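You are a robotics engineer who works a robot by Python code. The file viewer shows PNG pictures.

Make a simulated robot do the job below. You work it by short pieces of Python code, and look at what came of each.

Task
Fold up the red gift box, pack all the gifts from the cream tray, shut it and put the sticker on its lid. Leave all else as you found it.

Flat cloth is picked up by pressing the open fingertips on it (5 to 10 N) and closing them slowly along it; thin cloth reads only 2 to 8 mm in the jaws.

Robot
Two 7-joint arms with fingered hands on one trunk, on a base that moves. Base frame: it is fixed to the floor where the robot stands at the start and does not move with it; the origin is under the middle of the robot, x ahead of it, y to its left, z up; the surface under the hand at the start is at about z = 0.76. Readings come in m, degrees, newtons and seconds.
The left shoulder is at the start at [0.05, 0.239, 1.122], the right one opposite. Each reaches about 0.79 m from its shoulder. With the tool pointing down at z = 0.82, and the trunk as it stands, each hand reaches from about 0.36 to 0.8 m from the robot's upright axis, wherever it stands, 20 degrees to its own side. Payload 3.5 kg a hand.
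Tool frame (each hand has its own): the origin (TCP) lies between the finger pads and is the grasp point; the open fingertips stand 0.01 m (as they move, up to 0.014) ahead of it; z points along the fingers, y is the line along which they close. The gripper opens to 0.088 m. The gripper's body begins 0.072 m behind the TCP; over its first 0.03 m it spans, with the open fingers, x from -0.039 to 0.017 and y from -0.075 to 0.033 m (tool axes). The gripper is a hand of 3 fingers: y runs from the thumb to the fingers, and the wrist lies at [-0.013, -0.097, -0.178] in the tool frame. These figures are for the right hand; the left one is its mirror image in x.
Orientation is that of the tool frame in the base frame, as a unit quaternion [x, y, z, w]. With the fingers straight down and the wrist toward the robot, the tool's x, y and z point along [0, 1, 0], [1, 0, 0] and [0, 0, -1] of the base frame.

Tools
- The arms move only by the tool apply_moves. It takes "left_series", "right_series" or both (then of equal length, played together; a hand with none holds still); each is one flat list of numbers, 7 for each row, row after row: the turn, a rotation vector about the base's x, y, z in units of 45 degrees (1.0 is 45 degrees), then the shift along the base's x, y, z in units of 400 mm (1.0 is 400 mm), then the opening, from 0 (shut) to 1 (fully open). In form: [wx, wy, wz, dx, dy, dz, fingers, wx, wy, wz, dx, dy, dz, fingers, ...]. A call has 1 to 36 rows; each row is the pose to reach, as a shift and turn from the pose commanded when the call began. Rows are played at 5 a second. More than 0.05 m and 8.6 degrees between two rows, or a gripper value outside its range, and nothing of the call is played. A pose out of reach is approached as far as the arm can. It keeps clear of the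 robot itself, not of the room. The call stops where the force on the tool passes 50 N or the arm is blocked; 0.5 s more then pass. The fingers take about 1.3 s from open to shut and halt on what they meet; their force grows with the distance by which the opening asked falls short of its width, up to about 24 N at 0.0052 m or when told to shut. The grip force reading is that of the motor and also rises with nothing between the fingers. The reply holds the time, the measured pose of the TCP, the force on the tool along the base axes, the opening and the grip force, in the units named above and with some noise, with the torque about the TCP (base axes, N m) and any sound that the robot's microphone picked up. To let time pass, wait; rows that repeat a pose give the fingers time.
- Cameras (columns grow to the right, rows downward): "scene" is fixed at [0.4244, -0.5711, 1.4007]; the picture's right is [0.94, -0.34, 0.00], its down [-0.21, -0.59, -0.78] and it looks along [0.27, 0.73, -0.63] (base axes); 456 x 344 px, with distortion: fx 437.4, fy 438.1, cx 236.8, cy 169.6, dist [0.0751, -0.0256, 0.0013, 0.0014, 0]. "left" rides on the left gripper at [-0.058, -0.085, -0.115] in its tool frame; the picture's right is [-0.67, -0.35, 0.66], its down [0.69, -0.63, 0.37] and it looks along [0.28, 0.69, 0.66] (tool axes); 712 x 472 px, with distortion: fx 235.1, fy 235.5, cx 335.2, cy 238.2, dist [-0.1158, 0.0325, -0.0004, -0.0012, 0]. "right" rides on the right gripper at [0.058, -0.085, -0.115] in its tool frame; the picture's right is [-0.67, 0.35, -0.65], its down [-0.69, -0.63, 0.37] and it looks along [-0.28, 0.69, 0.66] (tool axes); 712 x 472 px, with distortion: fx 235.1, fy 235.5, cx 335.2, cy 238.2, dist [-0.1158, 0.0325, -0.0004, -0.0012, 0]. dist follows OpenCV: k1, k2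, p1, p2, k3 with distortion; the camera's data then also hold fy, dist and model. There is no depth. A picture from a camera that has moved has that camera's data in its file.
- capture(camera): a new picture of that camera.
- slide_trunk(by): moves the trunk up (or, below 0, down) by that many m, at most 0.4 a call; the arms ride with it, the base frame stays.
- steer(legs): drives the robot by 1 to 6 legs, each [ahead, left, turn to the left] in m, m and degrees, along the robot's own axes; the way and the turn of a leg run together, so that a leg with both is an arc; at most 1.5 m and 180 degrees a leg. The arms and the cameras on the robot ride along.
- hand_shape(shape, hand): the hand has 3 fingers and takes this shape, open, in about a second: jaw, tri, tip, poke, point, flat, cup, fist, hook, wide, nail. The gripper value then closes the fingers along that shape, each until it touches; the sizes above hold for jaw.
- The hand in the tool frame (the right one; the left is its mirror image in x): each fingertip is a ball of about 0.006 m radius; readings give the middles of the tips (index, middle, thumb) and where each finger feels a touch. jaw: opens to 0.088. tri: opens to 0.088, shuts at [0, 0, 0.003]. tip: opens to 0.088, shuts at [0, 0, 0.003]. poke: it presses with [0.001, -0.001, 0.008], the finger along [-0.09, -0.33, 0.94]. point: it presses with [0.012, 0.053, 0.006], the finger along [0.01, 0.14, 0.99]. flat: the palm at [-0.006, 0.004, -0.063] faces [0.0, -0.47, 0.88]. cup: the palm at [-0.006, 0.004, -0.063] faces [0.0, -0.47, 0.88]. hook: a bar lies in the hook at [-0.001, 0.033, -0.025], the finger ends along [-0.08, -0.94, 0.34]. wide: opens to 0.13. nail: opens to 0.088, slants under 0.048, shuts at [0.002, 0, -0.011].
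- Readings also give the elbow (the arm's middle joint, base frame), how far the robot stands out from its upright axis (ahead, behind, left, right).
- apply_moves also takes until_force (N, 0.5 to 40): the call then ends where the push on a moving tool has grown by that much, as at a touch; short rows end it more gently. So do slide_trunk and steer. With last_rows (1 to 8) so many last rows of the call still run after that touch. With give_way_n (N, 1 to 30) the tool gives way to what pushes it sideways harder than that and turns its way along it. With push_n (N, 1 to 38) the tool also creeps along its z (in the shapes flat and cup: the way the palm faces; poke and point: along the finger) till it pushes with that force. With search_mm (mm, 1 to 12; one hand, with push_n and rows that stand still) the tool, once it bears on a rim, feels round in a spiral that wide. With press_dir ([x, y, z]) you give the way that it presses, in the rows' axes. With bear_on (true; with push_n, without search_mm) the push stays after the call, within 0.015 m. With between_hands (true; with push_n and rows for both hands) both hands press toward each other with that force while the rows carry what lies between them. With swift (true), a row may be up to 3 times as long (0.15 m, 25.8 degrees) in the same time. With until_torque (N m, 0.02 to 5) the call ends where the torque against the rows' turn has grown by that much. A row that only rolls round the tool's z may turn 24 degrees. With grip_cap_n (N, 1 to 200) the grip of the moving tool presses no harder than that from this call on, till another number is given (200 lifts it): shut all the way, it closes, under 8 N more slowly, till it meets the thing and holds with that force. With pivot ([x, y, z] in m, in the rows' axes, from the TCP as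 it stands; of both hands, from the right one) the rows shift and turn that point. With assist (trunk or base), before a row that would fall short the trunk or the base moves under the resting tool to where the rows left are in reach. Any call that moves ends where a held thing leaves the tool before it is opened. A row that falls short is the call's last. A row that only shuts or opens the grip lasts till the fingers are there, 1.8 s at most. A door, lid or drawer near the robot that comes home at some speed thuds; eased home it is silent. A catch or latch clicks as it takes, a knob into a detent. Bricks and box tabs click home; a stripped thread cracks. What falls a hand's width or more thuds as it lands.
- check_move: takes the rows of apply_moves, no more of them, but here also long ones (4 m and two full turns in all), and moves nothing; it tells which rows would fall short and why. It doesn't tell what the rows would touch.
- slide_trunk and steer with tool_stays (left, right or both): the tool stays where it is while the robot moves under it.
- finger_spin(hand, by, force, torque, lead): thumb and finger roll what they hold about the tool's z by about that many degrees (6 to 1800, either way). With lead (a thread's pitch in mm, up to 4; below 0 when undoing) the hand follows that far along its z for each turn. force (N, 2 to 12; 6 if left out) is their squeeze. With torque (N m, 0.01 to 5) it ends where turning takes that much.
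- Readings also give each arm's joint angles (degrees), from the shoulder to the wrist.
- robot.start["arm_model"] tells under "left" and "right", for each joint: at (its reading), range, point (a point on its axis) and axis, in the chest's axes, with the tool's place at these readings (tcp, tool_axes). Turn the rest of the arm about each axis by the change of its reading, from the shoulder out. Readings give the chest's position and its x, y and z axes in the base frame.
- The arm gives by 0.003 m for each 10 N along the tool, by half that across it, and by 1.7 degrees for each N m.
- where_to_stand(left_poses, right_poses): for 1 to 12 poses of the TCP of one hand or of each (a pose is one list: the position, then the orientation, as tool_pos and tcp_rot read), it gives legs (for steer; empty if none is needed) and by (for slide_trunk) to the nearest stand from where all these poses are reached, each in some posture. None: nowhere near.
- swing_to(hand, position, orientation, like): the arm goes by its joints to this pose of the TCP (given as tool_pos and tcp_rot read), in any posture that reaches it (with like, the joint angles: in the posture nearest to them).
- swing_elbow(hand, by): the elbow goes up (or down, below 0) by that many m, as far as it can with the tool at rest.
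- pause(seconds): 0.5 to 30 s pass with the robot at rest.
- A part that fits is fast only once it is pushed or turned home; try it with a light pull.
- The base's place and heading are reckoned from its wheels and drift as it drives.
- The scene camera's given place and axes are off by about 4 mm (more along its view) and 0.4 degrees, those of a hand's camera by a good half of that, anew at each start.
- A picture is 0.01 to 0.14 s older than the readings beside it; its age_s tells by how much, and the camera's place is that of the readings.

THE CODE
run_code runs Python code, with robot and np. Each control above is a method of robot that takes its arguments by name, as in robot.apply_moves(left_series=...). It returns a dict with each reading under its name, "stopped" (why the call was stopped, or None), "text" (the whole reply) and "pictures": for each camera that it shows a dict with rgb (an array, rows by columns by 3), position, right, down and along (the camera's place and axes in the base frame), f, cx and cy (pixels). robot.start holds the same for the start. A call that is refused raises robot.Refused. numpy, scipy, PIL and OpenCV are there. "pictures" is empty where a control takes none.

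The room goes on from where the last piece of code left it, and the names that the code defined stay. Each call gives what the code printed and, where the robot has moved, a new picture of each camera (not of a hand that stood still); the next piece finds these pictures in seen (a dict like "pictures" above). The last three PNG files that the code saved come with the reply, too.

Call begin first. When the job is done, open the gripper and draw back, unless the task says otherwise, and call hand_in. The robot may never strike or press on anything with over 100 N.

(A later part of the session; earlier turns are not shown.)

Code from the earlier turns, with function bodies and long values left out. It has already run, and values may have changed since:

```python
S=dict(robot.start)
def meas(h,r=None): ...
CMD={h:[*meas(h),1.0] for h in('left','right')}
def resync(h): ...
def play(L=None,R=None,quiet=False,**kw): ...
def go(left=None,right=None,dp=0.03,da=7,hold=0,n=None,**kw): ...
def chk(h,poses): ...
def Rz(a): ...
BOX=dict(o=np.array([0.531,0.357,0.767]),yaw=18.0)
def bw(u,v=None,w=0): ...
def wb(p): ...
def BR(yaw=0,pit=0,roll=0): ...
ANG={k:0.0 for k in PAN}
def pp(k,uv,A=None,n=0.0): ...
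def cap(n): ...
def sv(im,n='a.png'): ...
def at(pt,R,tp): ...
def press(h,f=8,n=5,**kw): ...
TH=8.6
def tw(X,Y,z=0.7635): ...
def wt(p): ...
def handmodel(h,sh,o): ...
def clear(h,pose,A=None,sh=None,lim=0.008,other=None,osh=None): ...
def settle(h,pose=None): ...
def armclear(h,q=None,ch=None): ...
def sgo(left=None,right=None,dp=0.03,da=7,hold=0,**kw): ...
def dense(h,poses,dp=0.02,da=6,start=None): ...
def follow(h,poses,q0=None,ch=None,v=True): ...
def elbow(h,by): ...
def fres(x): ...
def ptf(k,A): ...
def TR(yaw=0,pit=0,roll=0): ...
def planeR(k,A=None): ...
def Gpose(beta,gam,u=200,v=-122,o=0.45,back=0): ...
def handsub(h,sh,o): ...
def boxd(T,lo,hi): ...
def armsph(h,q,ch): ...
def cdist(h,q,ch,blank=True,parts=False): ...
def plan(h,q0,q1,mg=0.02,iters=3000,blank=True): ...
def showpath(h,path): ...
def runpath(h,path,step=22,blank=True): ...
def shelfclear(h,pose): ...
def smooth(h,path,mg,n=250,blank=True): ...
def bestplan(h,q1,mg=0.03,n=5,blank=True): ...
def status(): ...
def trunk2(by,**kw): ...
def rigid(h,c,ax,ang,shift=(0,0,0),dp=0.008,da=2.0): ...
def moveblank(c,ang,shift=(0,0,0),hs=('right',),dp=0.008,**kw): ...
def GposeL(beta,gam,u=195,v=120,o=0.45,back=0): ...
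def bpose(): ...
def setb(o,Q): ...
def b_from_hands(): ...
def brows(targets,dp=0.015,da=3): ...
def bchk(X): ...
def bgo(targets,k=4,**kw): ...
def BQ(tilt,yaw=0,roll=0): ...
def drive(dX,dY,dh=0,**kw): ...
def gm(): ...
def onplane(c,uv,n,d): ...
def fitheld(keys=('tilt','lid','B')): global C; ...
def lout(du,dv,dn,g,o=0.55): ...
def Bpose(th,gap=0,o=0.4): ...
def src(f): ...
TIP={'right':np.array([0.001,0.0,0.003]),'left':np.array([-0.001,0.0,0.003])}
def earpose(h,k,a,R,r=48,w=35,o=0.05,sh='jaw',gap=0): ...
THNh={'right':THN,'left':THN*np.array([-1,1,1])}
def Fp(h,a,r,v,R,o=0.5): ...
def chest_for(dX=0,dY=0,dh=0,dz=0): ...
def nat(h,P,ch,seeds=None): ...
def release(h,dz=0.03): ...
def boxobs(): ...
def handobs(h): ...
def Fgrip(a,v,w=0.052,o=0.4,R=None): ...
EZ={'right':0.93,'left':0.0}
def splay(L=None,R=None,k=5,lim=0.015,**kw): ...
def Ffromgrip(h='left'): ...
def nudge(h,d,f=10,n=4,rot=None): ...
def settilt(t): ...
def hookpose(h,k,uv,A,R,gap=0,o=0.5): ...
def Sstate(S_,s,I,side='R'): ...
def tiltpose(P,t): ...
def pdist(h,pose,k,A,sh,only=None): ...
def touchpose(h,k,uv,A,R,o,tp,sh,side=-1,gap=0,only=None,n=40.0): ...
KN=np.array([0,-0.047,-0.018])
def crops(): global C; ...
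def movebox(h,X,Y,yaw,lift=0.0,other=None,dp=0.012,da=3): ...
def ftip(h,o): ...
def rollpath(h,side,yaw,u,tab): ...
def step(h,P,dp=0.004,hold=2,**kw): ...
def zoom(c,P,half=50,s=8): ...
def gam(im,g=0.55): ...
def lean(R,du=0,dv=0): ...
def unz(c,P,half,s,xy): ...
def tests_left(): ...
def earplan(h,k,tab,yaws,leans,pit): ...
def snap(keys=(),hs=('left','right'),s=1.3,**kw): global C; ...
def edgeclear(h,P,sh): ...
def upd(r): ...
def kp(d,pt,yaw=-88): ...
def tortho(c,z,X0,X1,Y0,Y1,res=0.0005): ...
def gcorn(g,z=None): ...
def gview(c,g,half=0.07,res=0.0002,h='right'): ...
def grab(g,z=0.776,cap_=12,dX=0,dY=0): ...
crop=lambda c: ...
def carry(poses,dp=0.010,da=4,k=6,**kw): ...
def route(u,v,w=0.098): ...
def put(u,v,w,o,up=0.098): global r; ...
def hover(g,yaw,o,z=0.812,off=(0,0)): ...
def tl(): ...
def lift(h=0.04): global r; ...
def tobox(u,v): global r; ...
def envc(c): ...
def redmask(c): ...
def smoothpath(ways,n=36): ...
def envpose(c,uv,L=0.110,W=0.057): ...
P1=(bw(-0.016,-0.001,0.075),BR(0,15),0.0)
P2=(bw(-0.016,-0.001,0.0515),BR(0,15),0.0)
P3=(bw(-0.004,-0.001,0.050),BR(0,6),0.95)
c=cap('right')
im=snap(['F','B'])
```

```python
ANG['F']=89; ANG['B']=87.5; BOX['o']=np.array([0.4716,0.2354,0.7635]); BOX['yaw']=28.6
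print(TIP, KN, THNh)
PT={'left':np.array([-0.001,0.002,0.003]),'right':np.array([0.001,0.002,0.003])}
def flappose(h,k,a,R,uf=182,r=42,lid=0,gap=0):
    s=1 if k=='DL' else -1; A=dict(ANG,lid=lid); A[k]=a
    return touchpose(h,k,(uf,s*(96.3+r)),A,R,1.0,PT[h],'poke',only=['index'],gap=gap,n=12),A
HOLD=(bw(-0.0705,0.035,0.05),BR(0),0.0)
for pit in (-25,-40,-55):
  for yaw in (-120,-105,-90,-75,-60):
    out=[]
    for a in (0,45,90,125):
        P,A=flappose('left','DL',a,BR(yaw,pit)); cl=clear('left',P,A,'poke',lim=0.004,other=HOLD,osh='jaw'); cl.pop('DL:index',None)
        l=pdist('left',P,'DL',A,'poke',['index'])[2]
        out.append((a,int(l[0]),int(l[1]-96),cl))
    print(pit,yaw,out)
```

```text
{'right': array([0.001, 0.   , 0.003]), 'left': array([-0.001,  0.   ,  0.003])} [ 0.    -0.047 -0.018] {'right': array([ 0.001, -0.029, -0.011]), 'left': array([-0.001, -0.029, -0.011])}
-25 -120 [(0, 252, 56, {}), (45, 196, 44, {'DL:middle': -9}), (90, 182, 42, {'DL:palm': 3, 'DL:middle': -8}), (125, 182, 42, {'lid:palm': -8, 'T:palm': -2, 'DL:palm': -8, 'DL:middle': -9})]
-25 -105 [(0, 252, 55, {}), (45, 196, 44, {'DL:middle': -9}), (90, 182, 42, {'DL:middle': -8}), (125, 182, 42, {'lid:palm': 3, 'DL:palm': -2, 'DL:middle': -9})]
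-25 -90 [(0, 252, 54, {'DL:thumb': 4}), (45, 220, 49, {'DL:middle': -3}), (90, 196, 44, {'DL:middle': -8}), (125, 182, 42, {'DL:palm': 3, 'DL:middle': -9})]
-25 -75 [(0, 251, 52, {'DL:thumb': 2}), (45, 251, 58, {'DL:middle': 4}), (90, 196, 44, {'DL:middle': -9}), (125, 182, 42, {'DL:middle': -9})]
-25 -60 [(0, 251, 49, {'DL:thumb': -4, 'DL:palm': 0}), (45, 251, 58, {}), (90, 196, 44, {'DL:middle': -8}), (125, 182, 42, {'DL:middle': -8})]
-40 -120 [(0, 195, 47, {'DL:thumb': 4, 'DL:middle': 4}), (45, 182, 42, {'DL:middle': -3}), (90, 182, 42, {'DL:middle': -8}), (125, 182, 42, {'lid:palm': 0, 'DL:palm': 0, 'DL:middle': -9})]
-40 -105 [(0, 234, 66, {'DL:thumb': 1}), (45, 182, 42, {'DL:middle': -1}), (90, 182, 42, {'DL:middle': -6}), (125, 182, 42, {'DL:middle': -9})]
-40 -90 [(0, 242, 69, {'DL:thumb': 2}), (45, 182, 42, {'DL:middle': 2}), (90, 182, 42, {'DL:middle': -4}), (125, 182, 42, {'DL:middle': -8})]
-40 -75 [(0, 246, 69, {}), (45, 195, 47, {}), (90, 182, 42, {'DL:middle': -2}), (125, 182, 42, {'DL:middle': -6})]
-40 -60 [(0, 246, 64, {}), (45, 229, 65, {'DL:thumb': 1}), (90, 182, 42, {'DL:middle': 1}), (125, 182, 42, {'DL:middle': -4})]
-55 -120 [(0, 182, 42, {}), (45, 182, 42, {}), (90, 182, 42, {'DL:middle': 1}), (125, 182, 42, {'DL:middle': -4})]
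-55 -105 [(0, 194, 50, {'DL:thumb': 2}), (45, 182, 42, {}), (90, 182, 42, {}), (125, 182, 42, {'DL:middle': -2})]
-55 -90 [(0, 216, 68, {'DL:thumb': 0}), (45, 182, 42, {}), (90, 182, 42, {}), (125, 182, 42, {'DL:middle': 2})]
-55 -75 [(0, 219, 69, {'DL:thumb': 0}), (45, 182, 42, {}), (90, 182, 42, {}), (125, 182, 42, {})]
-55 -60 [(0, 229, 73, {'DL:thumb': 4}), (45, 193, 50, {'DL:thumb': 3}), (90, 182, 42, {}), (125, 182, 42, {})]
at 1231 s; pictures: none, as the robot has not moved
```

```python
def dcrank(h,k,a,lead=0,roll=12,r=42,uf=236,o=0.0,lid=0,dz=0):
    s=1 if k=='DL' else -1; A=dict(ANG,lid=lid); A[k]=a
    R=BR(s*(a+lead),0,-s*roll); p=bw(pp(k,(uf,s*(96.3+r)),A,-1.5))
    return (at(p,R,np.array([0,0,0.003]))+R.apply([0,0,-dz]),R,o),A
HL=(bw(-0.0705,0.055,0.05),BR(0),0.0); HR=(bw(-0.0705,-0.055,0.05),BR(0),0.0)
for roll in (0,10,20):
    out=[]
    for a,ld,o in ((0,0,0.3),(0,20,0),(45,20,0),(90,10,0),(110,5,0),(130,0,0),(130,-15,0),(95,0,0.4)):
        P,A=dcrank('right','DL',a,ld,roll,o=o); cl=clear('right',P,A,'jaw',lim=0.006,other=HL,osh='jaw')
        out.append((a,ld,{k:v for k,v in cl.items() if k not in('DL:index','DL:middle','DL:thumb')}))
    print(roll,out)
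x,y,hd=S['robot x, y, heading']; print(wt([x,y,0]),hd-TH)
for dX,dY,dh,dz in [(0,0,0,0),(0.03,0.03,0,0),(0.03,0,5,0),(0.05,0.0,0,0),(0.03,0.03,0,0.05),(0.05,0.03,5,0.05)]:
    ch=chest_for(dX,dY,dh,dz); out=[]
    for a,ld in ((0,0),(45,20),(90,10),(130,-5)):
        b=nat('right',dcrank('right','DL',a,ld,15)[0],ch); out.append(None if b is None else (round(b[0]),round(b[1][3])))
    b=nat('left',HL,ch); print((dX,dY,dh,dz),out,b and (round(b[0]),b[1].round(),wt(b[2][3]).round(2),armclear('left',b[1],ch)))
```

```text
0 [(0, 0, {}), (0, 20, {}), (45, 20, {}), (90, 10, {'T:palm': -2, 'T:flange': -5}), (110, 5, {'T:palm': -15, 'T:flange': -12}), (130, 0, {'lid:thumb': 3, 'T:thumb': 0, 'T:palm': -21, 'T:cam': 6, 'T:flange': -9}), (130, -15, {'T:palm': -19, 'T:flange': -12}), (95, 0, {'T:palm': 2, 'T:flange': -1})]
10 [(0, 0, {}), (0, 20, {}), (45, 20, {}), (90, 10, {}), (110, 5, {'T:palm': 1, 'T:flange': -2}), (130, 0, {'T:palm': -15, 'T:flange': -12}), (130, -15, {'T:palm': -5, 'T:flange': -6}), (95, 0, {})]
20 [(0, 0, {}), (0, 20, {}), (45, 20, {'other:cam-wrist': 29}), (90, 10, {}), (110, 5, {}), (130, 0, {'T:palm': -3, 'T:flange': -8}), (130, -15, {}), (95, 0, {})]
[-0.07511959 -0.0285884   0.        ] 17.5
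(0, 0, 0, 0) [None, (37, 48), (35, 39), None] (34, array([  50.,   19.,  -33.,  110.,   55., -129.,   97.]), array([0.13, 0.33, 0.85]), (0.135, 0.229))
(0.03, 0.03, 0, 0) [(10, 12), (47, 69), (46, 63), (33, 39)] (28, array([  54.,   24.,  -43.,  116.,   64., -135.,  114.]), array([0.17, 0.38, 0.87]), (0.135, 0.181))
(0.03, 0, 5, 0) [None, (49, 68), (49, 64), (35, 42)] (33, array([  50.,   15.,  -36.,  111.,   55., -131.,   96.]), array([0.13, 0.32, 0.85]), (0.135, 0.235))
(0.05, 0.0, 0, 0) [None, (41, 64), (41, 60), (33, 36)] (23, array([  43.,   19.,  -32.,  121.,   59., -139.,  102.]), array([0.15, 0.33, 0.83]), (0.13, 0.231))
(0.03, 0.03, 0, 0.05) [None, (45, 68), (45, 63), (36, 39)] (33, array([  40.,   12.,  -35.,  111.,   41., -124.,   92.]), array([0.12, 0.32, 0.86]), (0.135, 0.235))
(0.05, 0.03, 5, 0.05) [(24, 48), (54, 81), (54, 77), (39, 61)] (33, array([  47.,   17.,  -46.,  111.,   48., -123.,  101.]), array([0.13, 0.36, 0.89]), (0.135, 0.201))
at 1231 s; pictures: none, as the robot has not moved
```

```python
PL=(tw(0.40,0.25,0.93),TR(0),0.35); PR=(tw(0.45,-0.06,0.97),TR(50),0.35)
follow('left',[PL]); follow('right',[PR])
sgo(right=PR,quiet=True); sgo(left=PL,quiet=True); status()
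```

```text
[  70.   54.  -39.  118.   88. -106.   83.] marg 26 elb [0.05 0.48 1.01] (0.252, 0.095)
   [ 63.  70. -26. 125. 104. -96.  60.] marg 19 elb [ 0.39 -0.35  1.04] (0.176, 0.697)
left [0.399 0.252 0.929] [  70.   54.  -39.  119.   88. -107.   84.] {'unit': 0.155, 'wall': 0.084, 'floor': 0.92, 'base': 0.679, 'torso': 0.235, 'blank': 0.127}
right [ 0.449 -0.062  0.969] [ 63.  71. -27. 126. 104. -95.  60.] {'unit': 0.116, 'wall': 0.638, 'floor': 0.959, 'base': 0.699, 'torso': 0.222, 'blank': 0.166}
at 1237 s; pictures: scene, right, left
```

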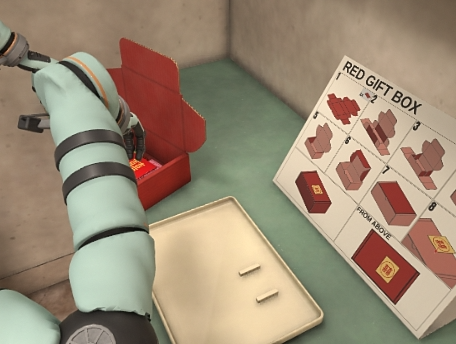

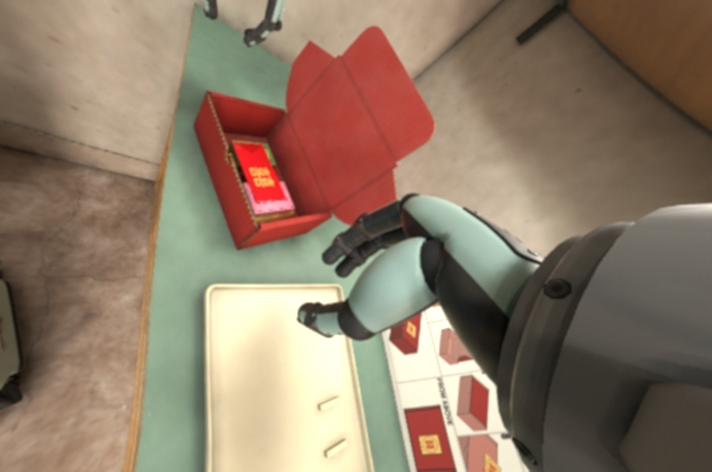

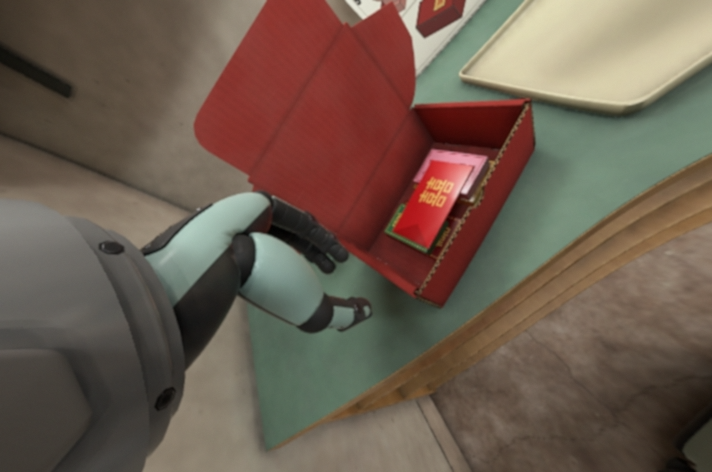

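```python
trunk2(0.05); elbow('left',-0.08)
drive(0.05,0.025,5); status()
im=snap(['B']); sv(im,'ov.png'); print(wt(BOX['o']),BOX['yaw']-TH)
```

```text
None [-0.046, -0.0296, 1.1307] [-0.21, 0.245]
left [0.4   0.251 0.979] [ 77.  59. -54. 114.  86. -91.  81.] {'unit': 0.206, 'wall': 0.084, 'floor': 0.971, 'base': 0.726, 'torso': 0.257, 'blank': 0.177}
right [ 0.451 -0.061  1.018] [ 71.  77. -45. 122. 101. -80.  55.] {'unit': 0.051, 'wall': 0.64, 'floor': 1.01, 'base': 0.747, 'torso': 0.241, 'blank': 0.217}
t=1239.0 stop=None
 l p=[0.3583, 0.3059, 0.98] F=[-0.1, 0.2, 0.8] M=[0.01, -0.03, 0.02] op=0.0306 gf=0.1 elb=[0.0457, 0.45, 1.0362]
  stops so far: 2
[62.3, 45.2, -33.0, 112.7, 85.3, -111.8, 78.8] (0.297, 0.124)
None robot [-0.024 -0.005] 22.7 ['stops so far: 2']
left [0.422 0.318 0.98 ] [  62.   45.  -33.  113.   85. -112.   79.] {'unit': 0.206, 'wall': 0.073, 'floor': 0.964, 'base': 0.692, 'torso': 0.258, 'blank': 0.178}
right [0.498 0.012 1.019] [ 71.  76. -45. 122. 101. -80.  54.] {'unit': 0.092, 'wall': 0.563, 'floor': 1.01, 'base': 0.747, 'torso': 0.241, 'blank': 0.217}
fit [0.4706 0.236  0.7635] 28.55 {'B': 88.0} gain 281
[0.50056458 0.16301115 0.7635    ] 19.954877877536518
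at 1241 s; pictures: scene, right, left, ov.png
```

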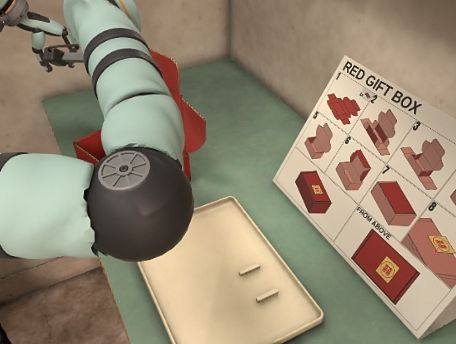

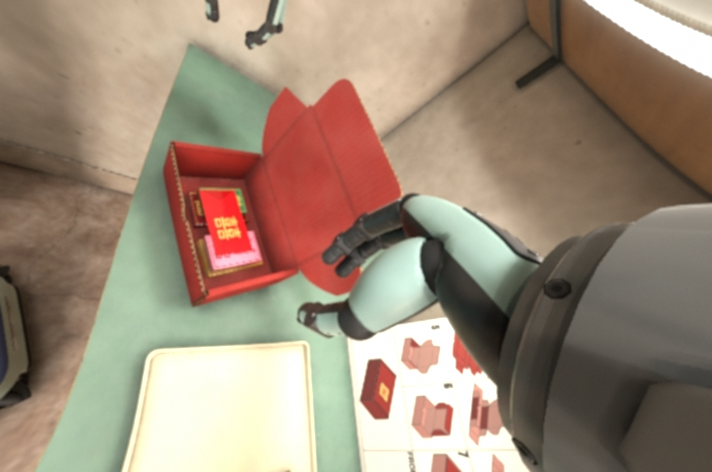

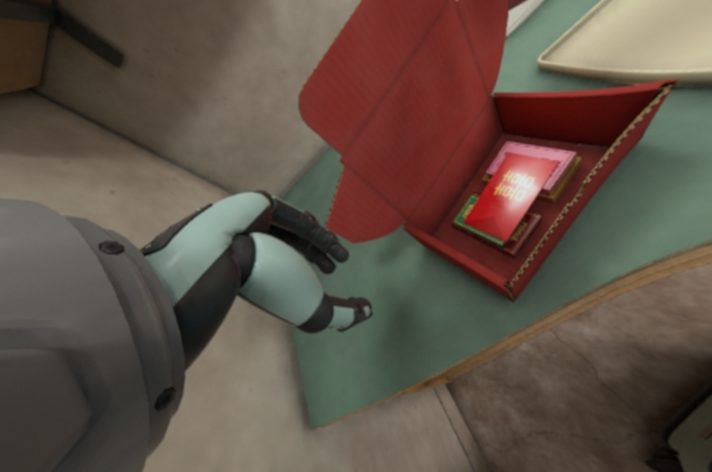

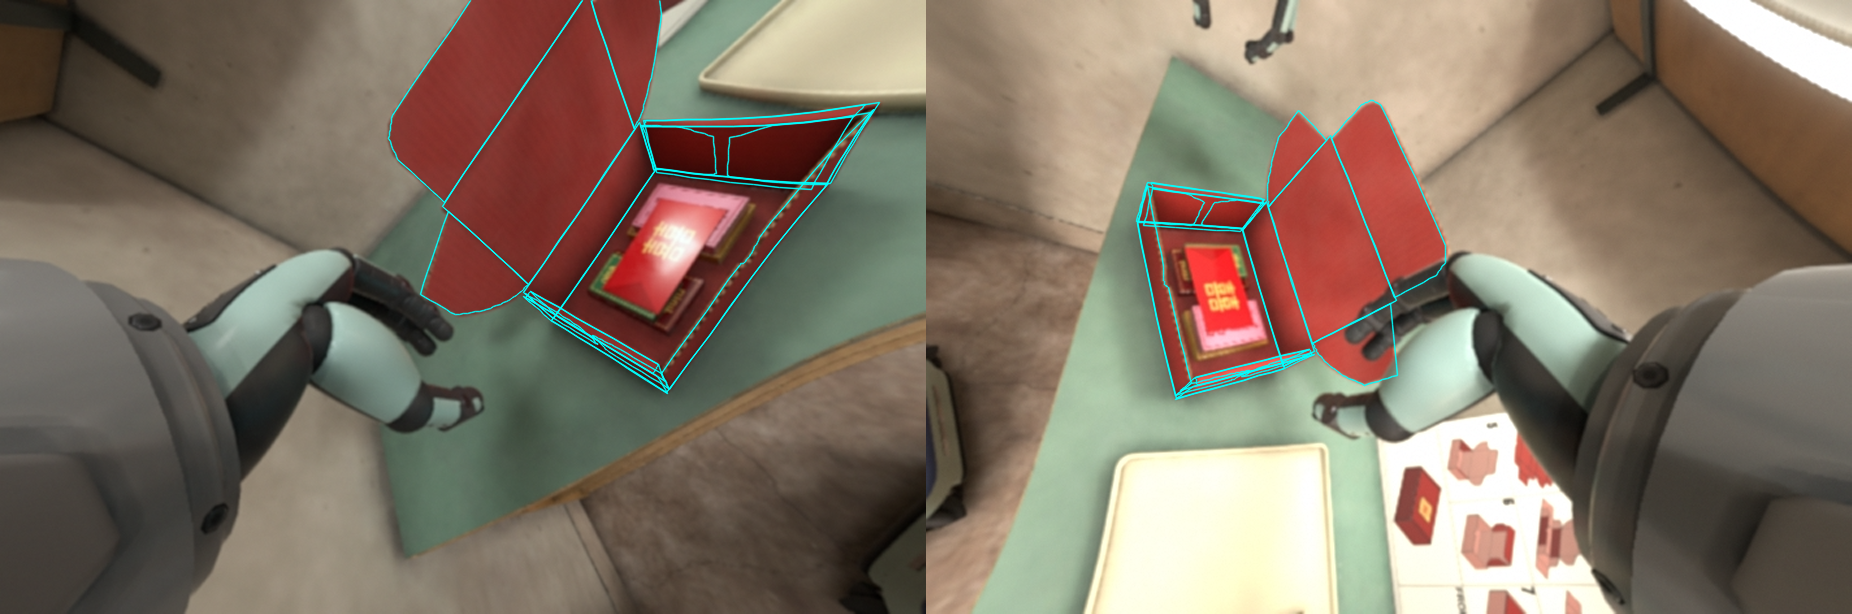

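```python
ROLL=22
def dpath(h,k):
    s=1 if k=='DL' else -1
    app=[(bw(-0.02,-s*0.02,0.25),BR(s*45),0.3),(bw(0.0,s*0.12,0.245),BR(s*30,0,-s*12),0.3),(bw(0.055,s*0.16,0.235),BR(s*5,0,-s*ROLL),0.3),dcrank(h,k,0,0,ROLL,o=0.3,dz=0.04)[0]]
    return app,dcrank(h,k,0,0,ROLL,o=0.3)[0]
AS=[0,0,10,20,30,40,50,60,70,80,90,100,110,120,128]; LD=[0,15,22,22,22,22,22,20,18,15,10,5,0,-6,-10]
HL=(bw(-0.0705,0.05,0.05),BR(0),0.3); HLa=(bw(-0.0705,0.05,0.11),BR(0),0.3)
follow('left',[(bw(-0.08,0.1,0.15),BR(-8),0.3),HLa,HL])
app,P0=dpath('right','DL')
print([c_ for c_ in [clear('right',P,None,'jaw',other=HL,osh='jaw') for P in dense('right',app)] if c_])
CR=[dcrank('right','DL',a,l,ROLL) for a,l in zip(AS,LD)]
print([(a,{k:v for k,v in clear('right',P,A,'jaw',other=HL,osh='jaw').items() if k not in('DL:index','DL:middle','DL:thumb')}) for a,(P,A) in zip(AS,CR)])
follow('right',app+[P0]+[c_[0] for c_ in CR[2::3]]+[CR[-1][0]])
```

```text
[  59.   36.  -47.  121.   74. -121.  104.] marg 23 elb [0.07 0.46 0.99] (0.238, 0.12)
   [  61.   25.  -54.  110.   66. -123.  114.] marg 34 elb [0.1  0.41 0.97] (0.194, 0.169)
   [  56.   25.  -59.  106.   54. -111.  109.] marg 38 elb [0.09 0.41 0.95] (0.135, 0.17)
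[]
[(0, {}), (0, {}), (10, {}), (20, {}), (30, {}), (40, {'other:cam-wrist': 29}), (50, {'other:cam-wrist': 25}), (60, {'other:cam-wrist': 28}), (70, {}), (80, {}), (90, {}), (100, {}), (110, {}), (120, {}), (128, {'T:flange': 6})]
   [ 81.  52. -52. 106.  97. -84.  53.] marg 38 elb [ 0.47 -0.17  1.12] (0.258, 0.506)
   [ 99.  24. -67.  85.  85. -99.  81.] marg 47 elb [ 0.42 -0.    1.16] (0.29, 0.343)
   [ 110.   -7.  -73.   28.   84. -102.   80.] marg 16 elb [0.29 0.11 1.16] (0.313, 0.239)
   IK fail [0.453 0.406 0.984] [ 110.   -7.  -73.   28.   84. -102.   80.]
at 1241 s; pictures: none, as the robot has not moved
```

```python
RS=[4,4,6,9,12,15,18,20,22,22,22,22,22,23,24]
def dpath(h,k):
    s=1 if k=='DL' else -1
    app=[(bw(-0.02,-s*0.02,0.25),BR(s*45),0.3),(bw(0.0,s*0.12,0.24),BR(s*30,0,-s*4),0.3),(bw(0.05,s*0.145,0.225),BR(s*12,0,-s*4),0.3),dcrank(h,k,0,10,RS[0],o=0.3,dz=0.04)[0]]
    return app,dcrank(h,k,0,10,RS[0],o=0.3)[0]
LD[0]=10
app,P0=dpath('right','DL')
print([c_ for c_ in [clear('right',P,None,'jaw',other=HL,osh='jaw') for P in dense('right',app)] if c_])
CR=[dcrank('right','DL',a,l,ro) for a,l,ro in zip(AS,LD,RS)]
print([(a,{k:v for k,v in clear('right',P,A,'jaw',other=HL,osh='jaw').items() if k not in('DL:index','DL:middle','DL:thumb')}) for a,(P,A) in zip(AS,CR)])
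follow('right',app+[P0]+[c_[0] for c_ in CR[2::3]]+[CR[-1][0]])
r=chk('right',app+[P0]+[c_[0] for c_ in CR[2::3]]+[CR[-1][0]])
```

```text
[]
[(0, {}), (0, {}), (10, {}), (20, {}), (30, {}), (40, {}), (50, {}), (60, {}), (70, {}), (80, {}), (90, {}), (100, {}), (110, {}), (120, {}), (128, {})]
   [ 81.  52. -52. 106.  97. -84.  53.] marg 38 elb [ 0.47 -0.17  1.12] (0.258, 0.506)
   [ 95.  26. -64.  86.  85. -93.  79.] marg 49 elb [ 0.43 -0.02  1.14] (0.276, 0.355)
   [100.  14. -67.  63.  81. -94.  88.] marg 37 elb [0.39 0.04 1.14] (0.28, 0.3)
   [ 99.  11. -68.  54.  79. -90.  83.] marg 34 elb [0.38 0.05 1.14] (0.273, 0.293)
   [ 96.  10. -70.  54.  75. -85.  84.] marg 33 elb [0.38 0.05 1.12] (0.252, 0.295)
   [ 93.  16. -68.  61.  76. -75.  59.] marg 39 elb [0.4  0.02 1.11] (0.245, 0.313)
   [ 89.  23. -67.  72.  80. -67.  25.] marg 46 elb [ 0.43 -0.01  1.1 ] (0.237, 0.338)
   [ 84.  29. -63.  78.  90. -61. -10.] marg 52 elb [ 0.44 -0.05  1.09] (0.223, 0.372)
   [ 81.  31. -58.  75. 108. -67. -38.] marg 54 elb [ 0.45 -0.06  1.08] (0.214, 0.395)
   [ 80.  30. -54.  68. 120. -76. -58.] marg 44 elb [ 0.44 -0.06  1.07] (0.207, 0.411)
   [ 80.  30. -54.  68. 120. -76. -58.] marg 44 elb [ 0.44 -0.06  1.07] (0.207, 0.411)
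right hand would fall short: row 3, 4 (row 3: the arm would meet the other arm; short by 0.033 m and 10.0 degrees; another posture of the arm reaches the last pose; with assist the robot looks for a place from which the rows are in reach)
right fingertips at the last pose, as now bent (base frame): [[0.45, 0.328, 0.93], [0.457, 0.339, 0.935], [0.489, 0.307, 0.933]]
at 1241 s; pictures: scene
```

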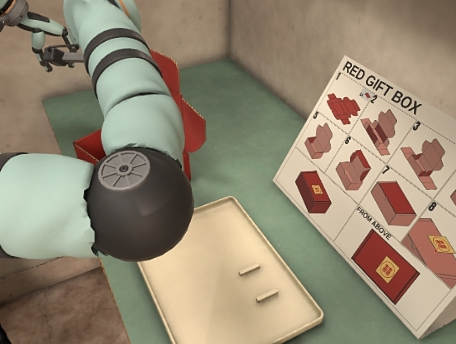

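```python
splay(L=dense('left',[(bw(-0.08,0.1,0.15),BR(-8),0.3),HLa],dp=0.02),k=8,quiet=True); settle('left')
go(left=HL,dp=0.012,until_force=5,quiet=True); settle('left')
go(left=(None,None,0.0),hold=3,grip_cap_n=200)
r=press('left',14,n=8,press_dir=[0,0,-1]); print(wb(meas('left')[0]))
r=chk('right',app+[P0]+[c_[0] for c_ in CR[2::3]]+[CR[-1][0]])
```

```text
t=1251.4 stop=None
 l p=[0.3844, 0.2443, 0.8131] F=[0.6, -0.3, 0.7] M=[0.01, -0.05, 0.01] op=0.0 gf=24.3 elb=[0.0867, 0.4077, 0.9512]
  left_touch: [[-0.0051, 0.0005, 0.0028], [0.0111, -0.0006, 0.0023], [-0.0006, -0.0034, 0.002]] | left joints allow a turn about the tool's z of: [310.0, -50.0] | stops so far: 2
t=1253.2 stop=None
 l p=[0.3855, 0.2448, 0.8122] F=[0.0, -0.1, 14.0] M=[0.0, -0.02, -0.01] op=0.0 gf=24.1 elb=[0.0864, 0.4058, 0.9542]
  left_touch: [[-0.0043, -0.0001, 0.0031], [0.0111, 0.0001, 0.0023], [0.0, -0.0036, 0.0024]] | left joints allow a turn about the tool's z of: [310.0, -50.0] | stops so far: 2
[-0.07052184  0.04836179  0.0487    ]
every row is in reach
right fingertips at the last pose, as now bent (base frame): [[0.45, 0.328, 0.93], [0.457, 0.339, 0.935], [0.489, 0.307, 0.933]]
at 1253 s; pictures: scene, left
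```

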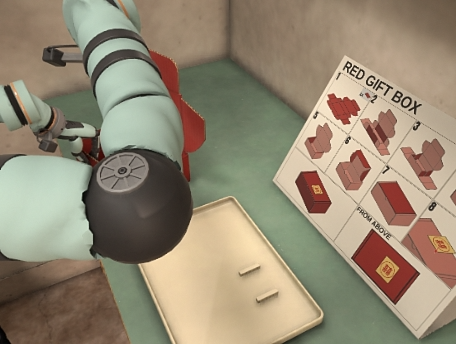

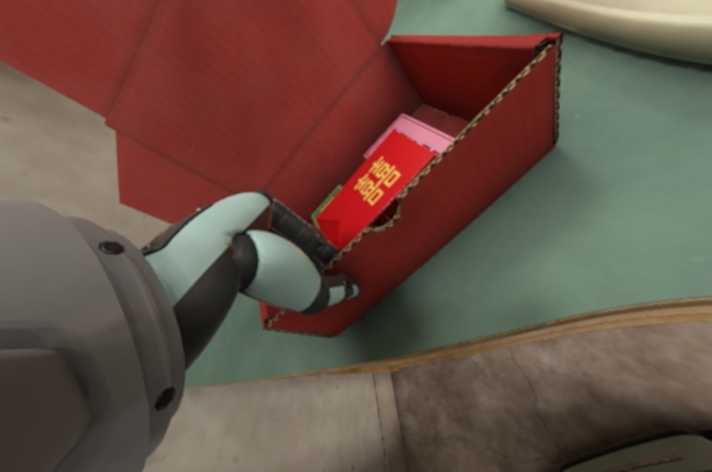

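```python
splay(R=dense('right',app,dp=0.02),k=8); settle('right'); upd(robot.pause(seconds=0.5))
im=snap(['lid']); sv(im,'ov.png'); print(wb(meas('right')[0]),S['left_wrist_force'])
```

```text
t=1259.3 stop=None
 r p=[0.4694, 0.3983, 0.9731] F=[-0.4, 0.9, -0.1] M=[-0.02, -0.01, -0.02] op=0.0285 gf=0.1 elb=[0.3811, 0.0467, 1.1407]
  left_touch: [[-0.005, 0.0002, 0.0039], [0.0087, 0.0001, 0.0032], [-0.0002, -0.0028, 0.0013]] | right joints allow a turn about the tool's z of: [30.0, -60.0] | stops so far: 2
{'right': (0.274, 0.295)}
fit [0.468  0.236  0.7635] 29.12 {'lid': -0.9} gain 1357
[0.08063125 0.1393512  0.2096    ] [0.0, 0.4, 14.3]
at 1261 s; pictures: scene, right, ov.png
```

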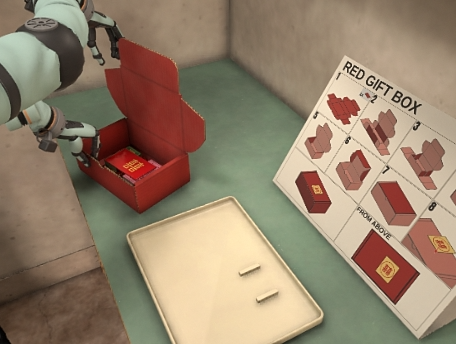

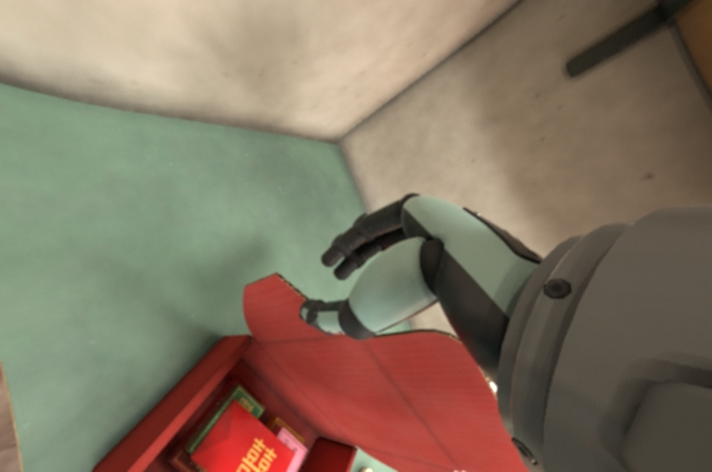

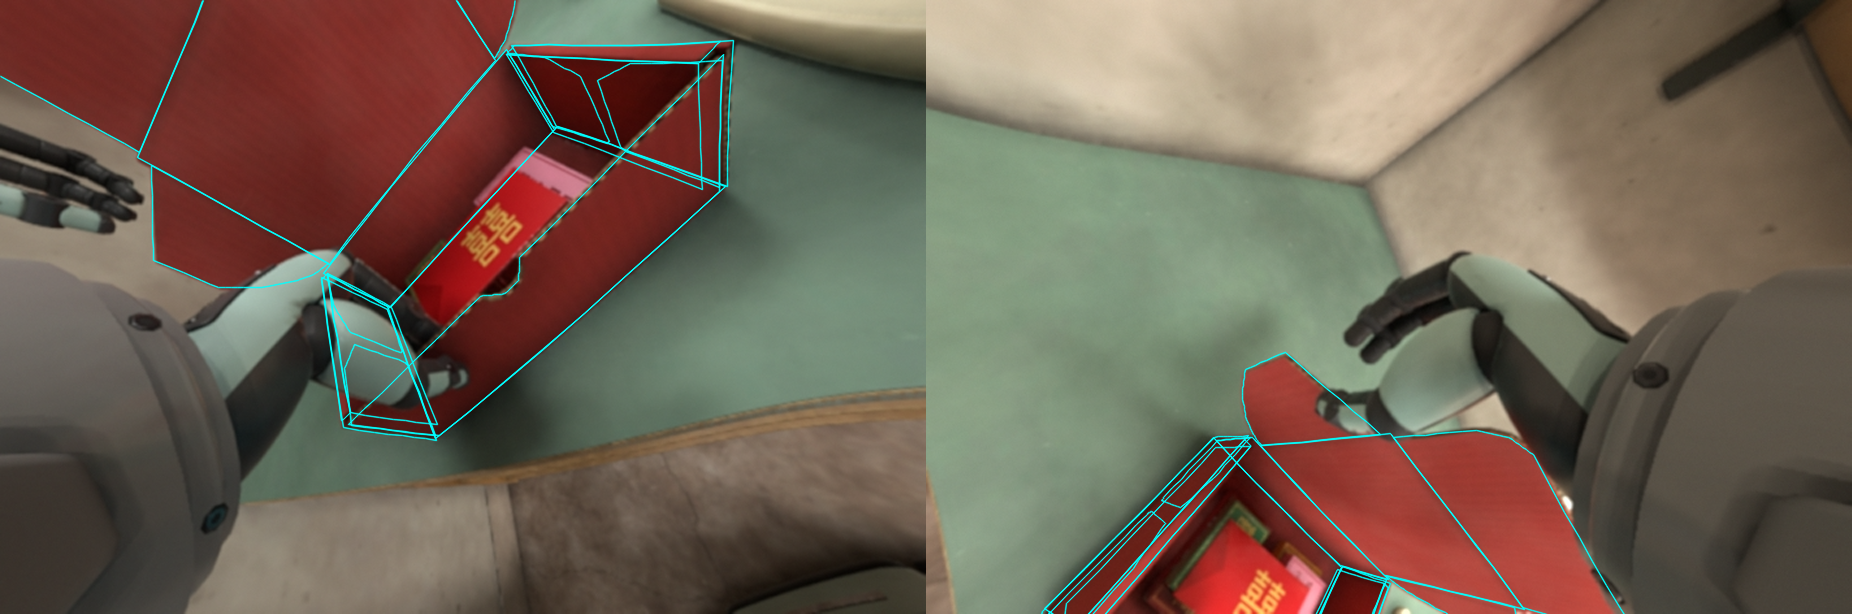

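```python
def crank(h,k,i0,i1,lid=-1,fmax=12):
    global r
    for a,l,ro in list(zip(AS,LD,RS))[i0:i1]:
        P=dcrank(h,k,a,l,ro,lid=lid)[0]
        for tr in range(3):
            r=play(**{h[0].upper():dense(h,[P],dp=0.005,da=4)},quiet=True)
            if not(r['stopped'] and 'held thing' in r['stopped']): break
        Rb=Rz(-BOX['yaw']); o='left' if h=='right' else 'right'
        print(a,'F',Rb.apply(S[h+'_wrist_force']).round(1),'M',Rb.apply(S[h+'_moment']).round(2),'op',S[h+'_opening'],'err',((meas(h)[0]-P[0])*1000).round(),'| hold',Rb.apply(S[o+'_wrist_force']).round(1),r['stopped'])
        if r['stopped'] or np.linalg.norm(S[h+'_wrist_force'])>fmax: return False
    return True
P0=dcrank('right','DL',0,10,4,o=0.3,lid=-1)[0]
r=go(right=P0,dp=0.008,until_force=3,quiet=True); settle('right')
r=go(right=(None,None,0.0),hold=3,grip_cap_n=200)
ok=crank('right','DL',1,7)
im=snap(['lid','DL'] ,apply=False) if False else None
ANG['DL']=50; im=snap(['lid','DL']); sv(im,'ov.png')
```

```text
t=1267.1 stop=None
 r p=[0.469, 0.3927, 0.9325] F=[1.5, -1.4, 0.4] M=[0.02, -0.04, -0.04] op=0.0001 gf=24.3 elb=[0.3846, 0.0406, 1.1184]
  left_touch: [[-0.0047, 0.0002, 0.0038], [0.0089, -0.0005, 0.0031], [0.0002, -0.0029, 0.0017]] | right_touch: [[0.0063, 0.0019, 0.0032], [-0.0097, -0.0004, 0.0021], [-0.0003, -0.0022, 0.002]] | right joints allow a turn about the tool's z of: [30.0, -70.0] | stops so far: 2
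0 F [-1.3 -0.2 -0.2] M [ 0.06 -0.01 -0.04] op 0.0001 err [ 0. -2. -0.] | hold [-0.5  1.2 14. ] None
10 F [ 0.2  0.6 -0.4] M [ 0.03 -0.01 -0.09] op 0.0001 err [ 0. -1. -0.] | hold [-0.1  1.  14.9] None
20 F [-0.8 -1.2 -0.4] M [ 0.07 -0.02 -0.11] op 0.0001 err [-1. -1.  1.] | hold [-0.2  0.1 14.6] None
30 F [-0.5 -0.4  0.2] M [ 0.09  0.03 -0.13] op 0.0001 err [1. 0. 1.] | hold [ 0.7  1.  13.6] None
40 F [-1.2  1.3 -0.5] M [ 0.1 -0.  -0.1] op 0.0001 err [-1. -2. -0.] | hold [ 0.7  0.6 13.3] None
50 F [-0.4 -0.  -0.9] M [ 0.1   0.07 -0.12] op 0.0001 err [-1. -2. -0.] | hold [ 1.6  0.  13.6] None
fit [0.4688 0.2375 0.7635] 29.12 {'lid': 0.3, 'DL': 51.6} gain 822
at 1273 s; pictures: scene, right, ov.png
```

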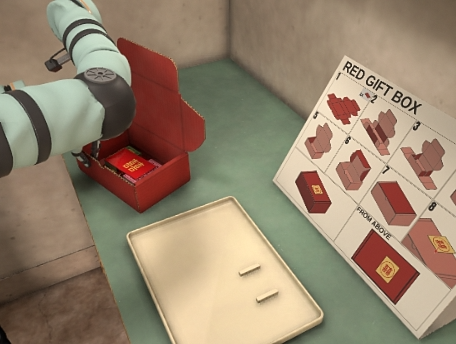

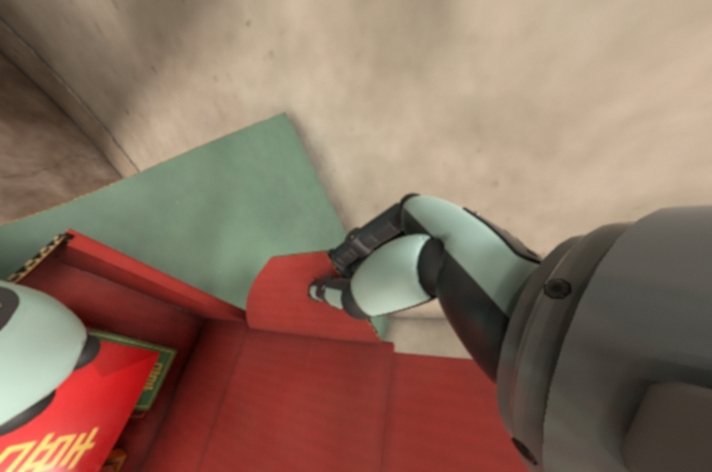

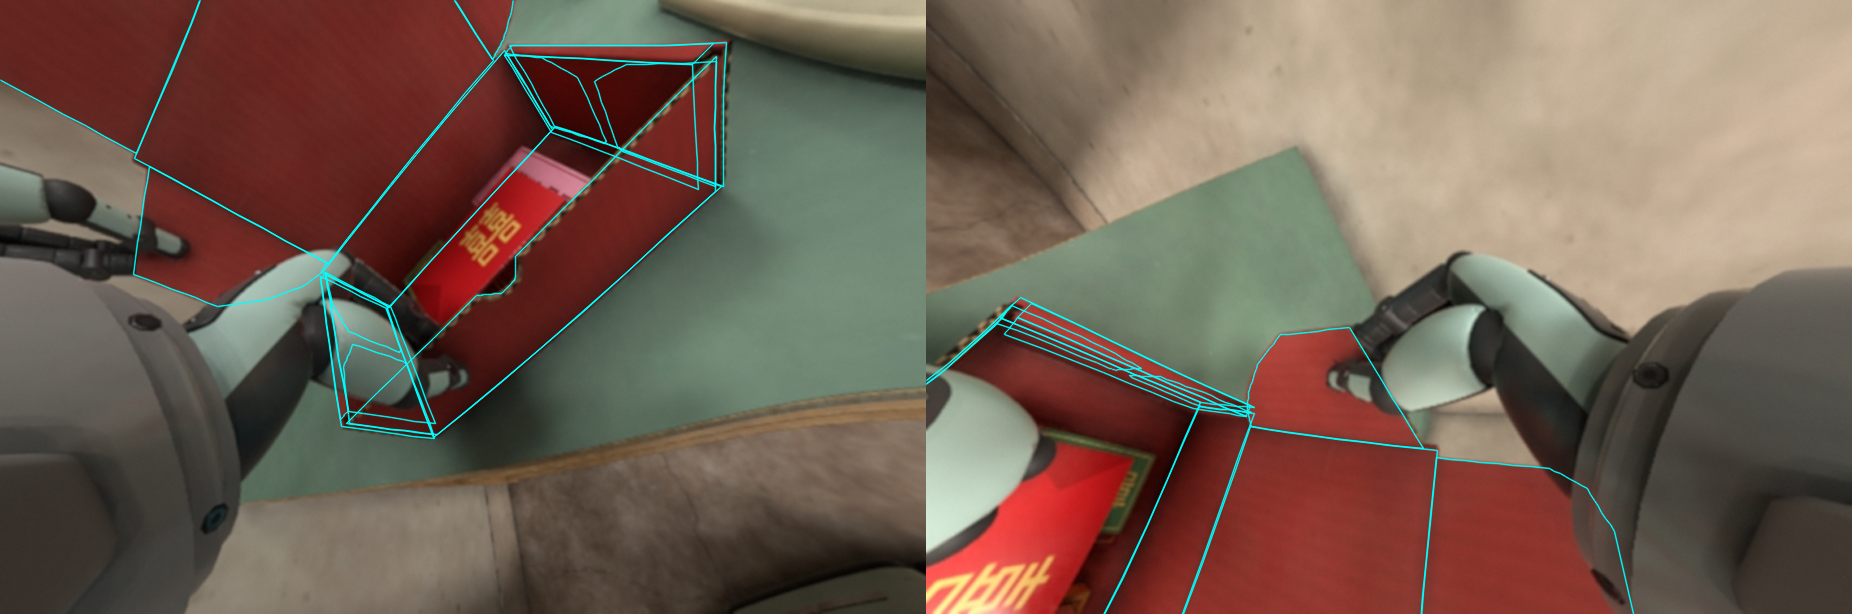

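```python
BOX['o']=np.array([0.468,0.2365,0.7635]); ANG['lid']=-1
ok=crank('right','DL',7,15)
if ok:
    r=robot.pause(seconds=4); upd(r); print(Rz(-BOX['yaw']).apply(r['right_mean force']))
ANG['DL']=125; im=snap(['lid','DL']); sv(im,'ov.png')
```

```text
60 F [-0.2 -0.9 -2.6] M [ 0.04  0.06 -0.11] op 0.0001 err [ 0. -0.  2.] | hold [-0.1  0.4 14.5] None
70 F [-1.3 -0.1 -2.4] M [ 0.1   0.13 -0.1 ] op 0.0001 err [ 1. -0.  1.] | hold [-1.1  0.9 12.9] None
80 F [-0.3 -1.7 -1.7] M [ 0.06  0.09 -0.08] op 0.0001 err [-1.  1.  1.] | hold [ 0.4  0.8 13.2] None
90 F [-0.7  1.2 -1.9] M [ 0.09  0.1  -0.06] op 0.0001 err [-1. -1.  2.] | hold [ 1.2  1.6 13.3] None
100 F [-0.8  0.1 -2.2] M [ 0.08  0.1  -0.07] op 0.0001 err [ 1. -1. -0.] | hold [ 0.6  0.4 12.6] None
110 F [-0.3  0.9 -0.9] M [ 0.04  0.1  -0.04] op 0.0001 err [1. 0. 0.] | hold [ 0.   1.1 12.9] None
120 F [ 0.1  0.8 -0.7] M [0.04 0.08 0.02] op 0.0001 err [-1.  1. -1.] | hold [-0.1  0.2 15.7] None
128 F [-0.5  1.6 -1.5] M [ 0.    0.09 -0.01] op 0.0001 err [-1. -1.  2.] | hold [-0.8 -0.2 14.7] None
[-0.50864308  2.64154921 -1.5       ]
fit [0.469  0.2365 0.7635] 28.55 {'lid': 1.1, 'DL': 128.4} gain 510
at 1284 s; pictures: scene, right, ov.png
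```

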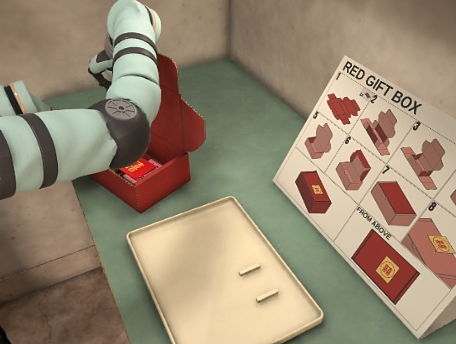

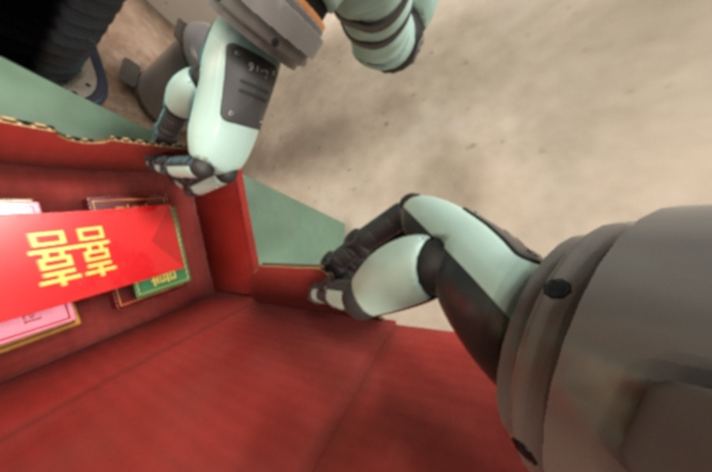

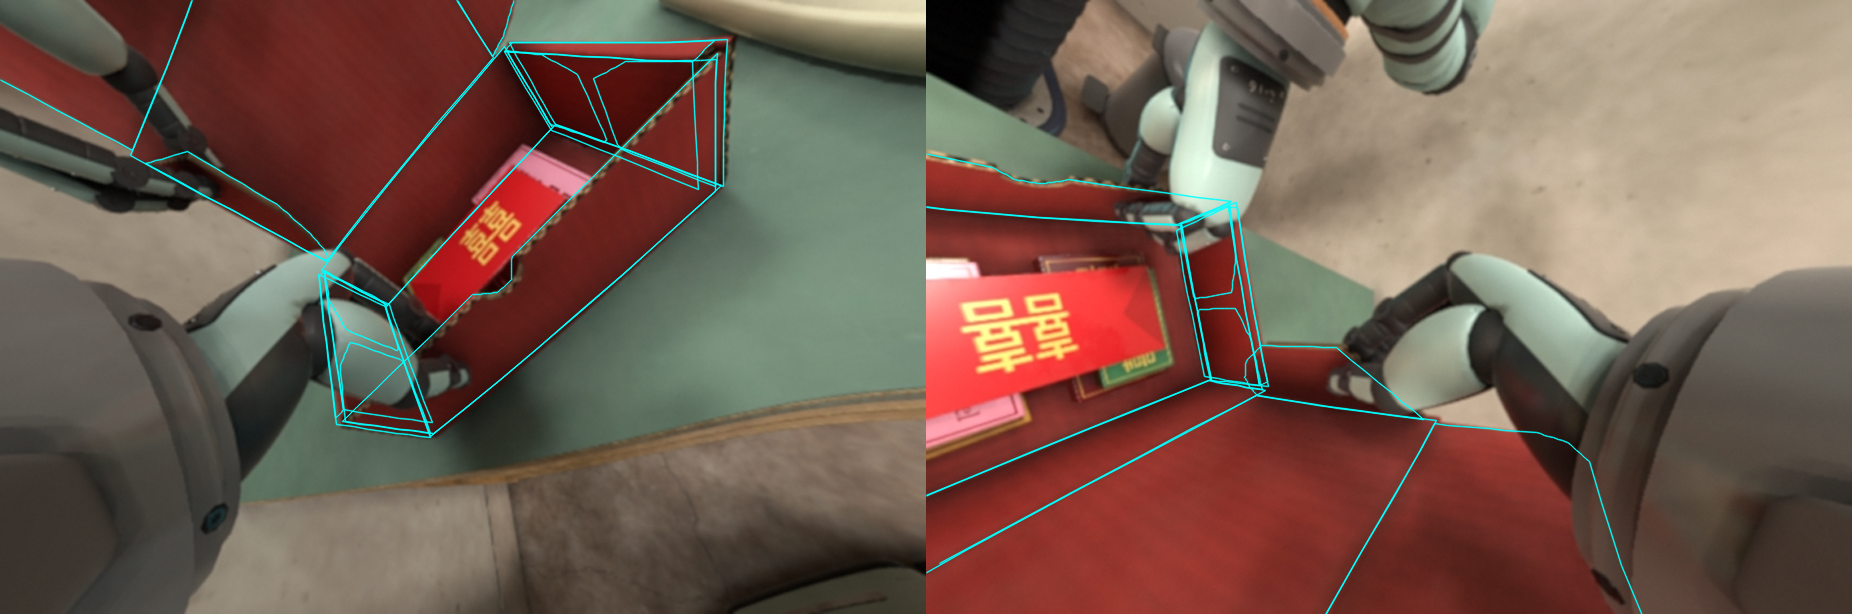

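```python
def uncrank(h,k):
    global r
    X=[dcrank(h,k,a,l,22,lid=-1)[0] for a,l in((118,-5),(108,-2),(98,0))]
    r=play(**{h[0].upper():dense(h,X,dp=0.005,da=4)},quiet=True)
    r=go(**{h:(None,None,0.35)},n=4,hold=3,quiet=True)
    upd(robot.pause(seconds=1.0))
uncrank('right','DL')
ANG['DL']=97; im=snap(['lid','DL']); sv(im,'ov.png'); print([l for l in S['text'].split('\n') if 'touch' in l])
```

```text
fit [0.4695 0.2364 0.7635] 27.85 {'lid': 1.4, 'DL': 96.7} gain 327
['left_touch: [[-0.0057, 0.0001, 0.0032], [0.0092, 0.0001, 0.0029], [-0.0007, -0.003, 0.0018]]']
at 1290 s; pictures: scene, right, ov.png
```

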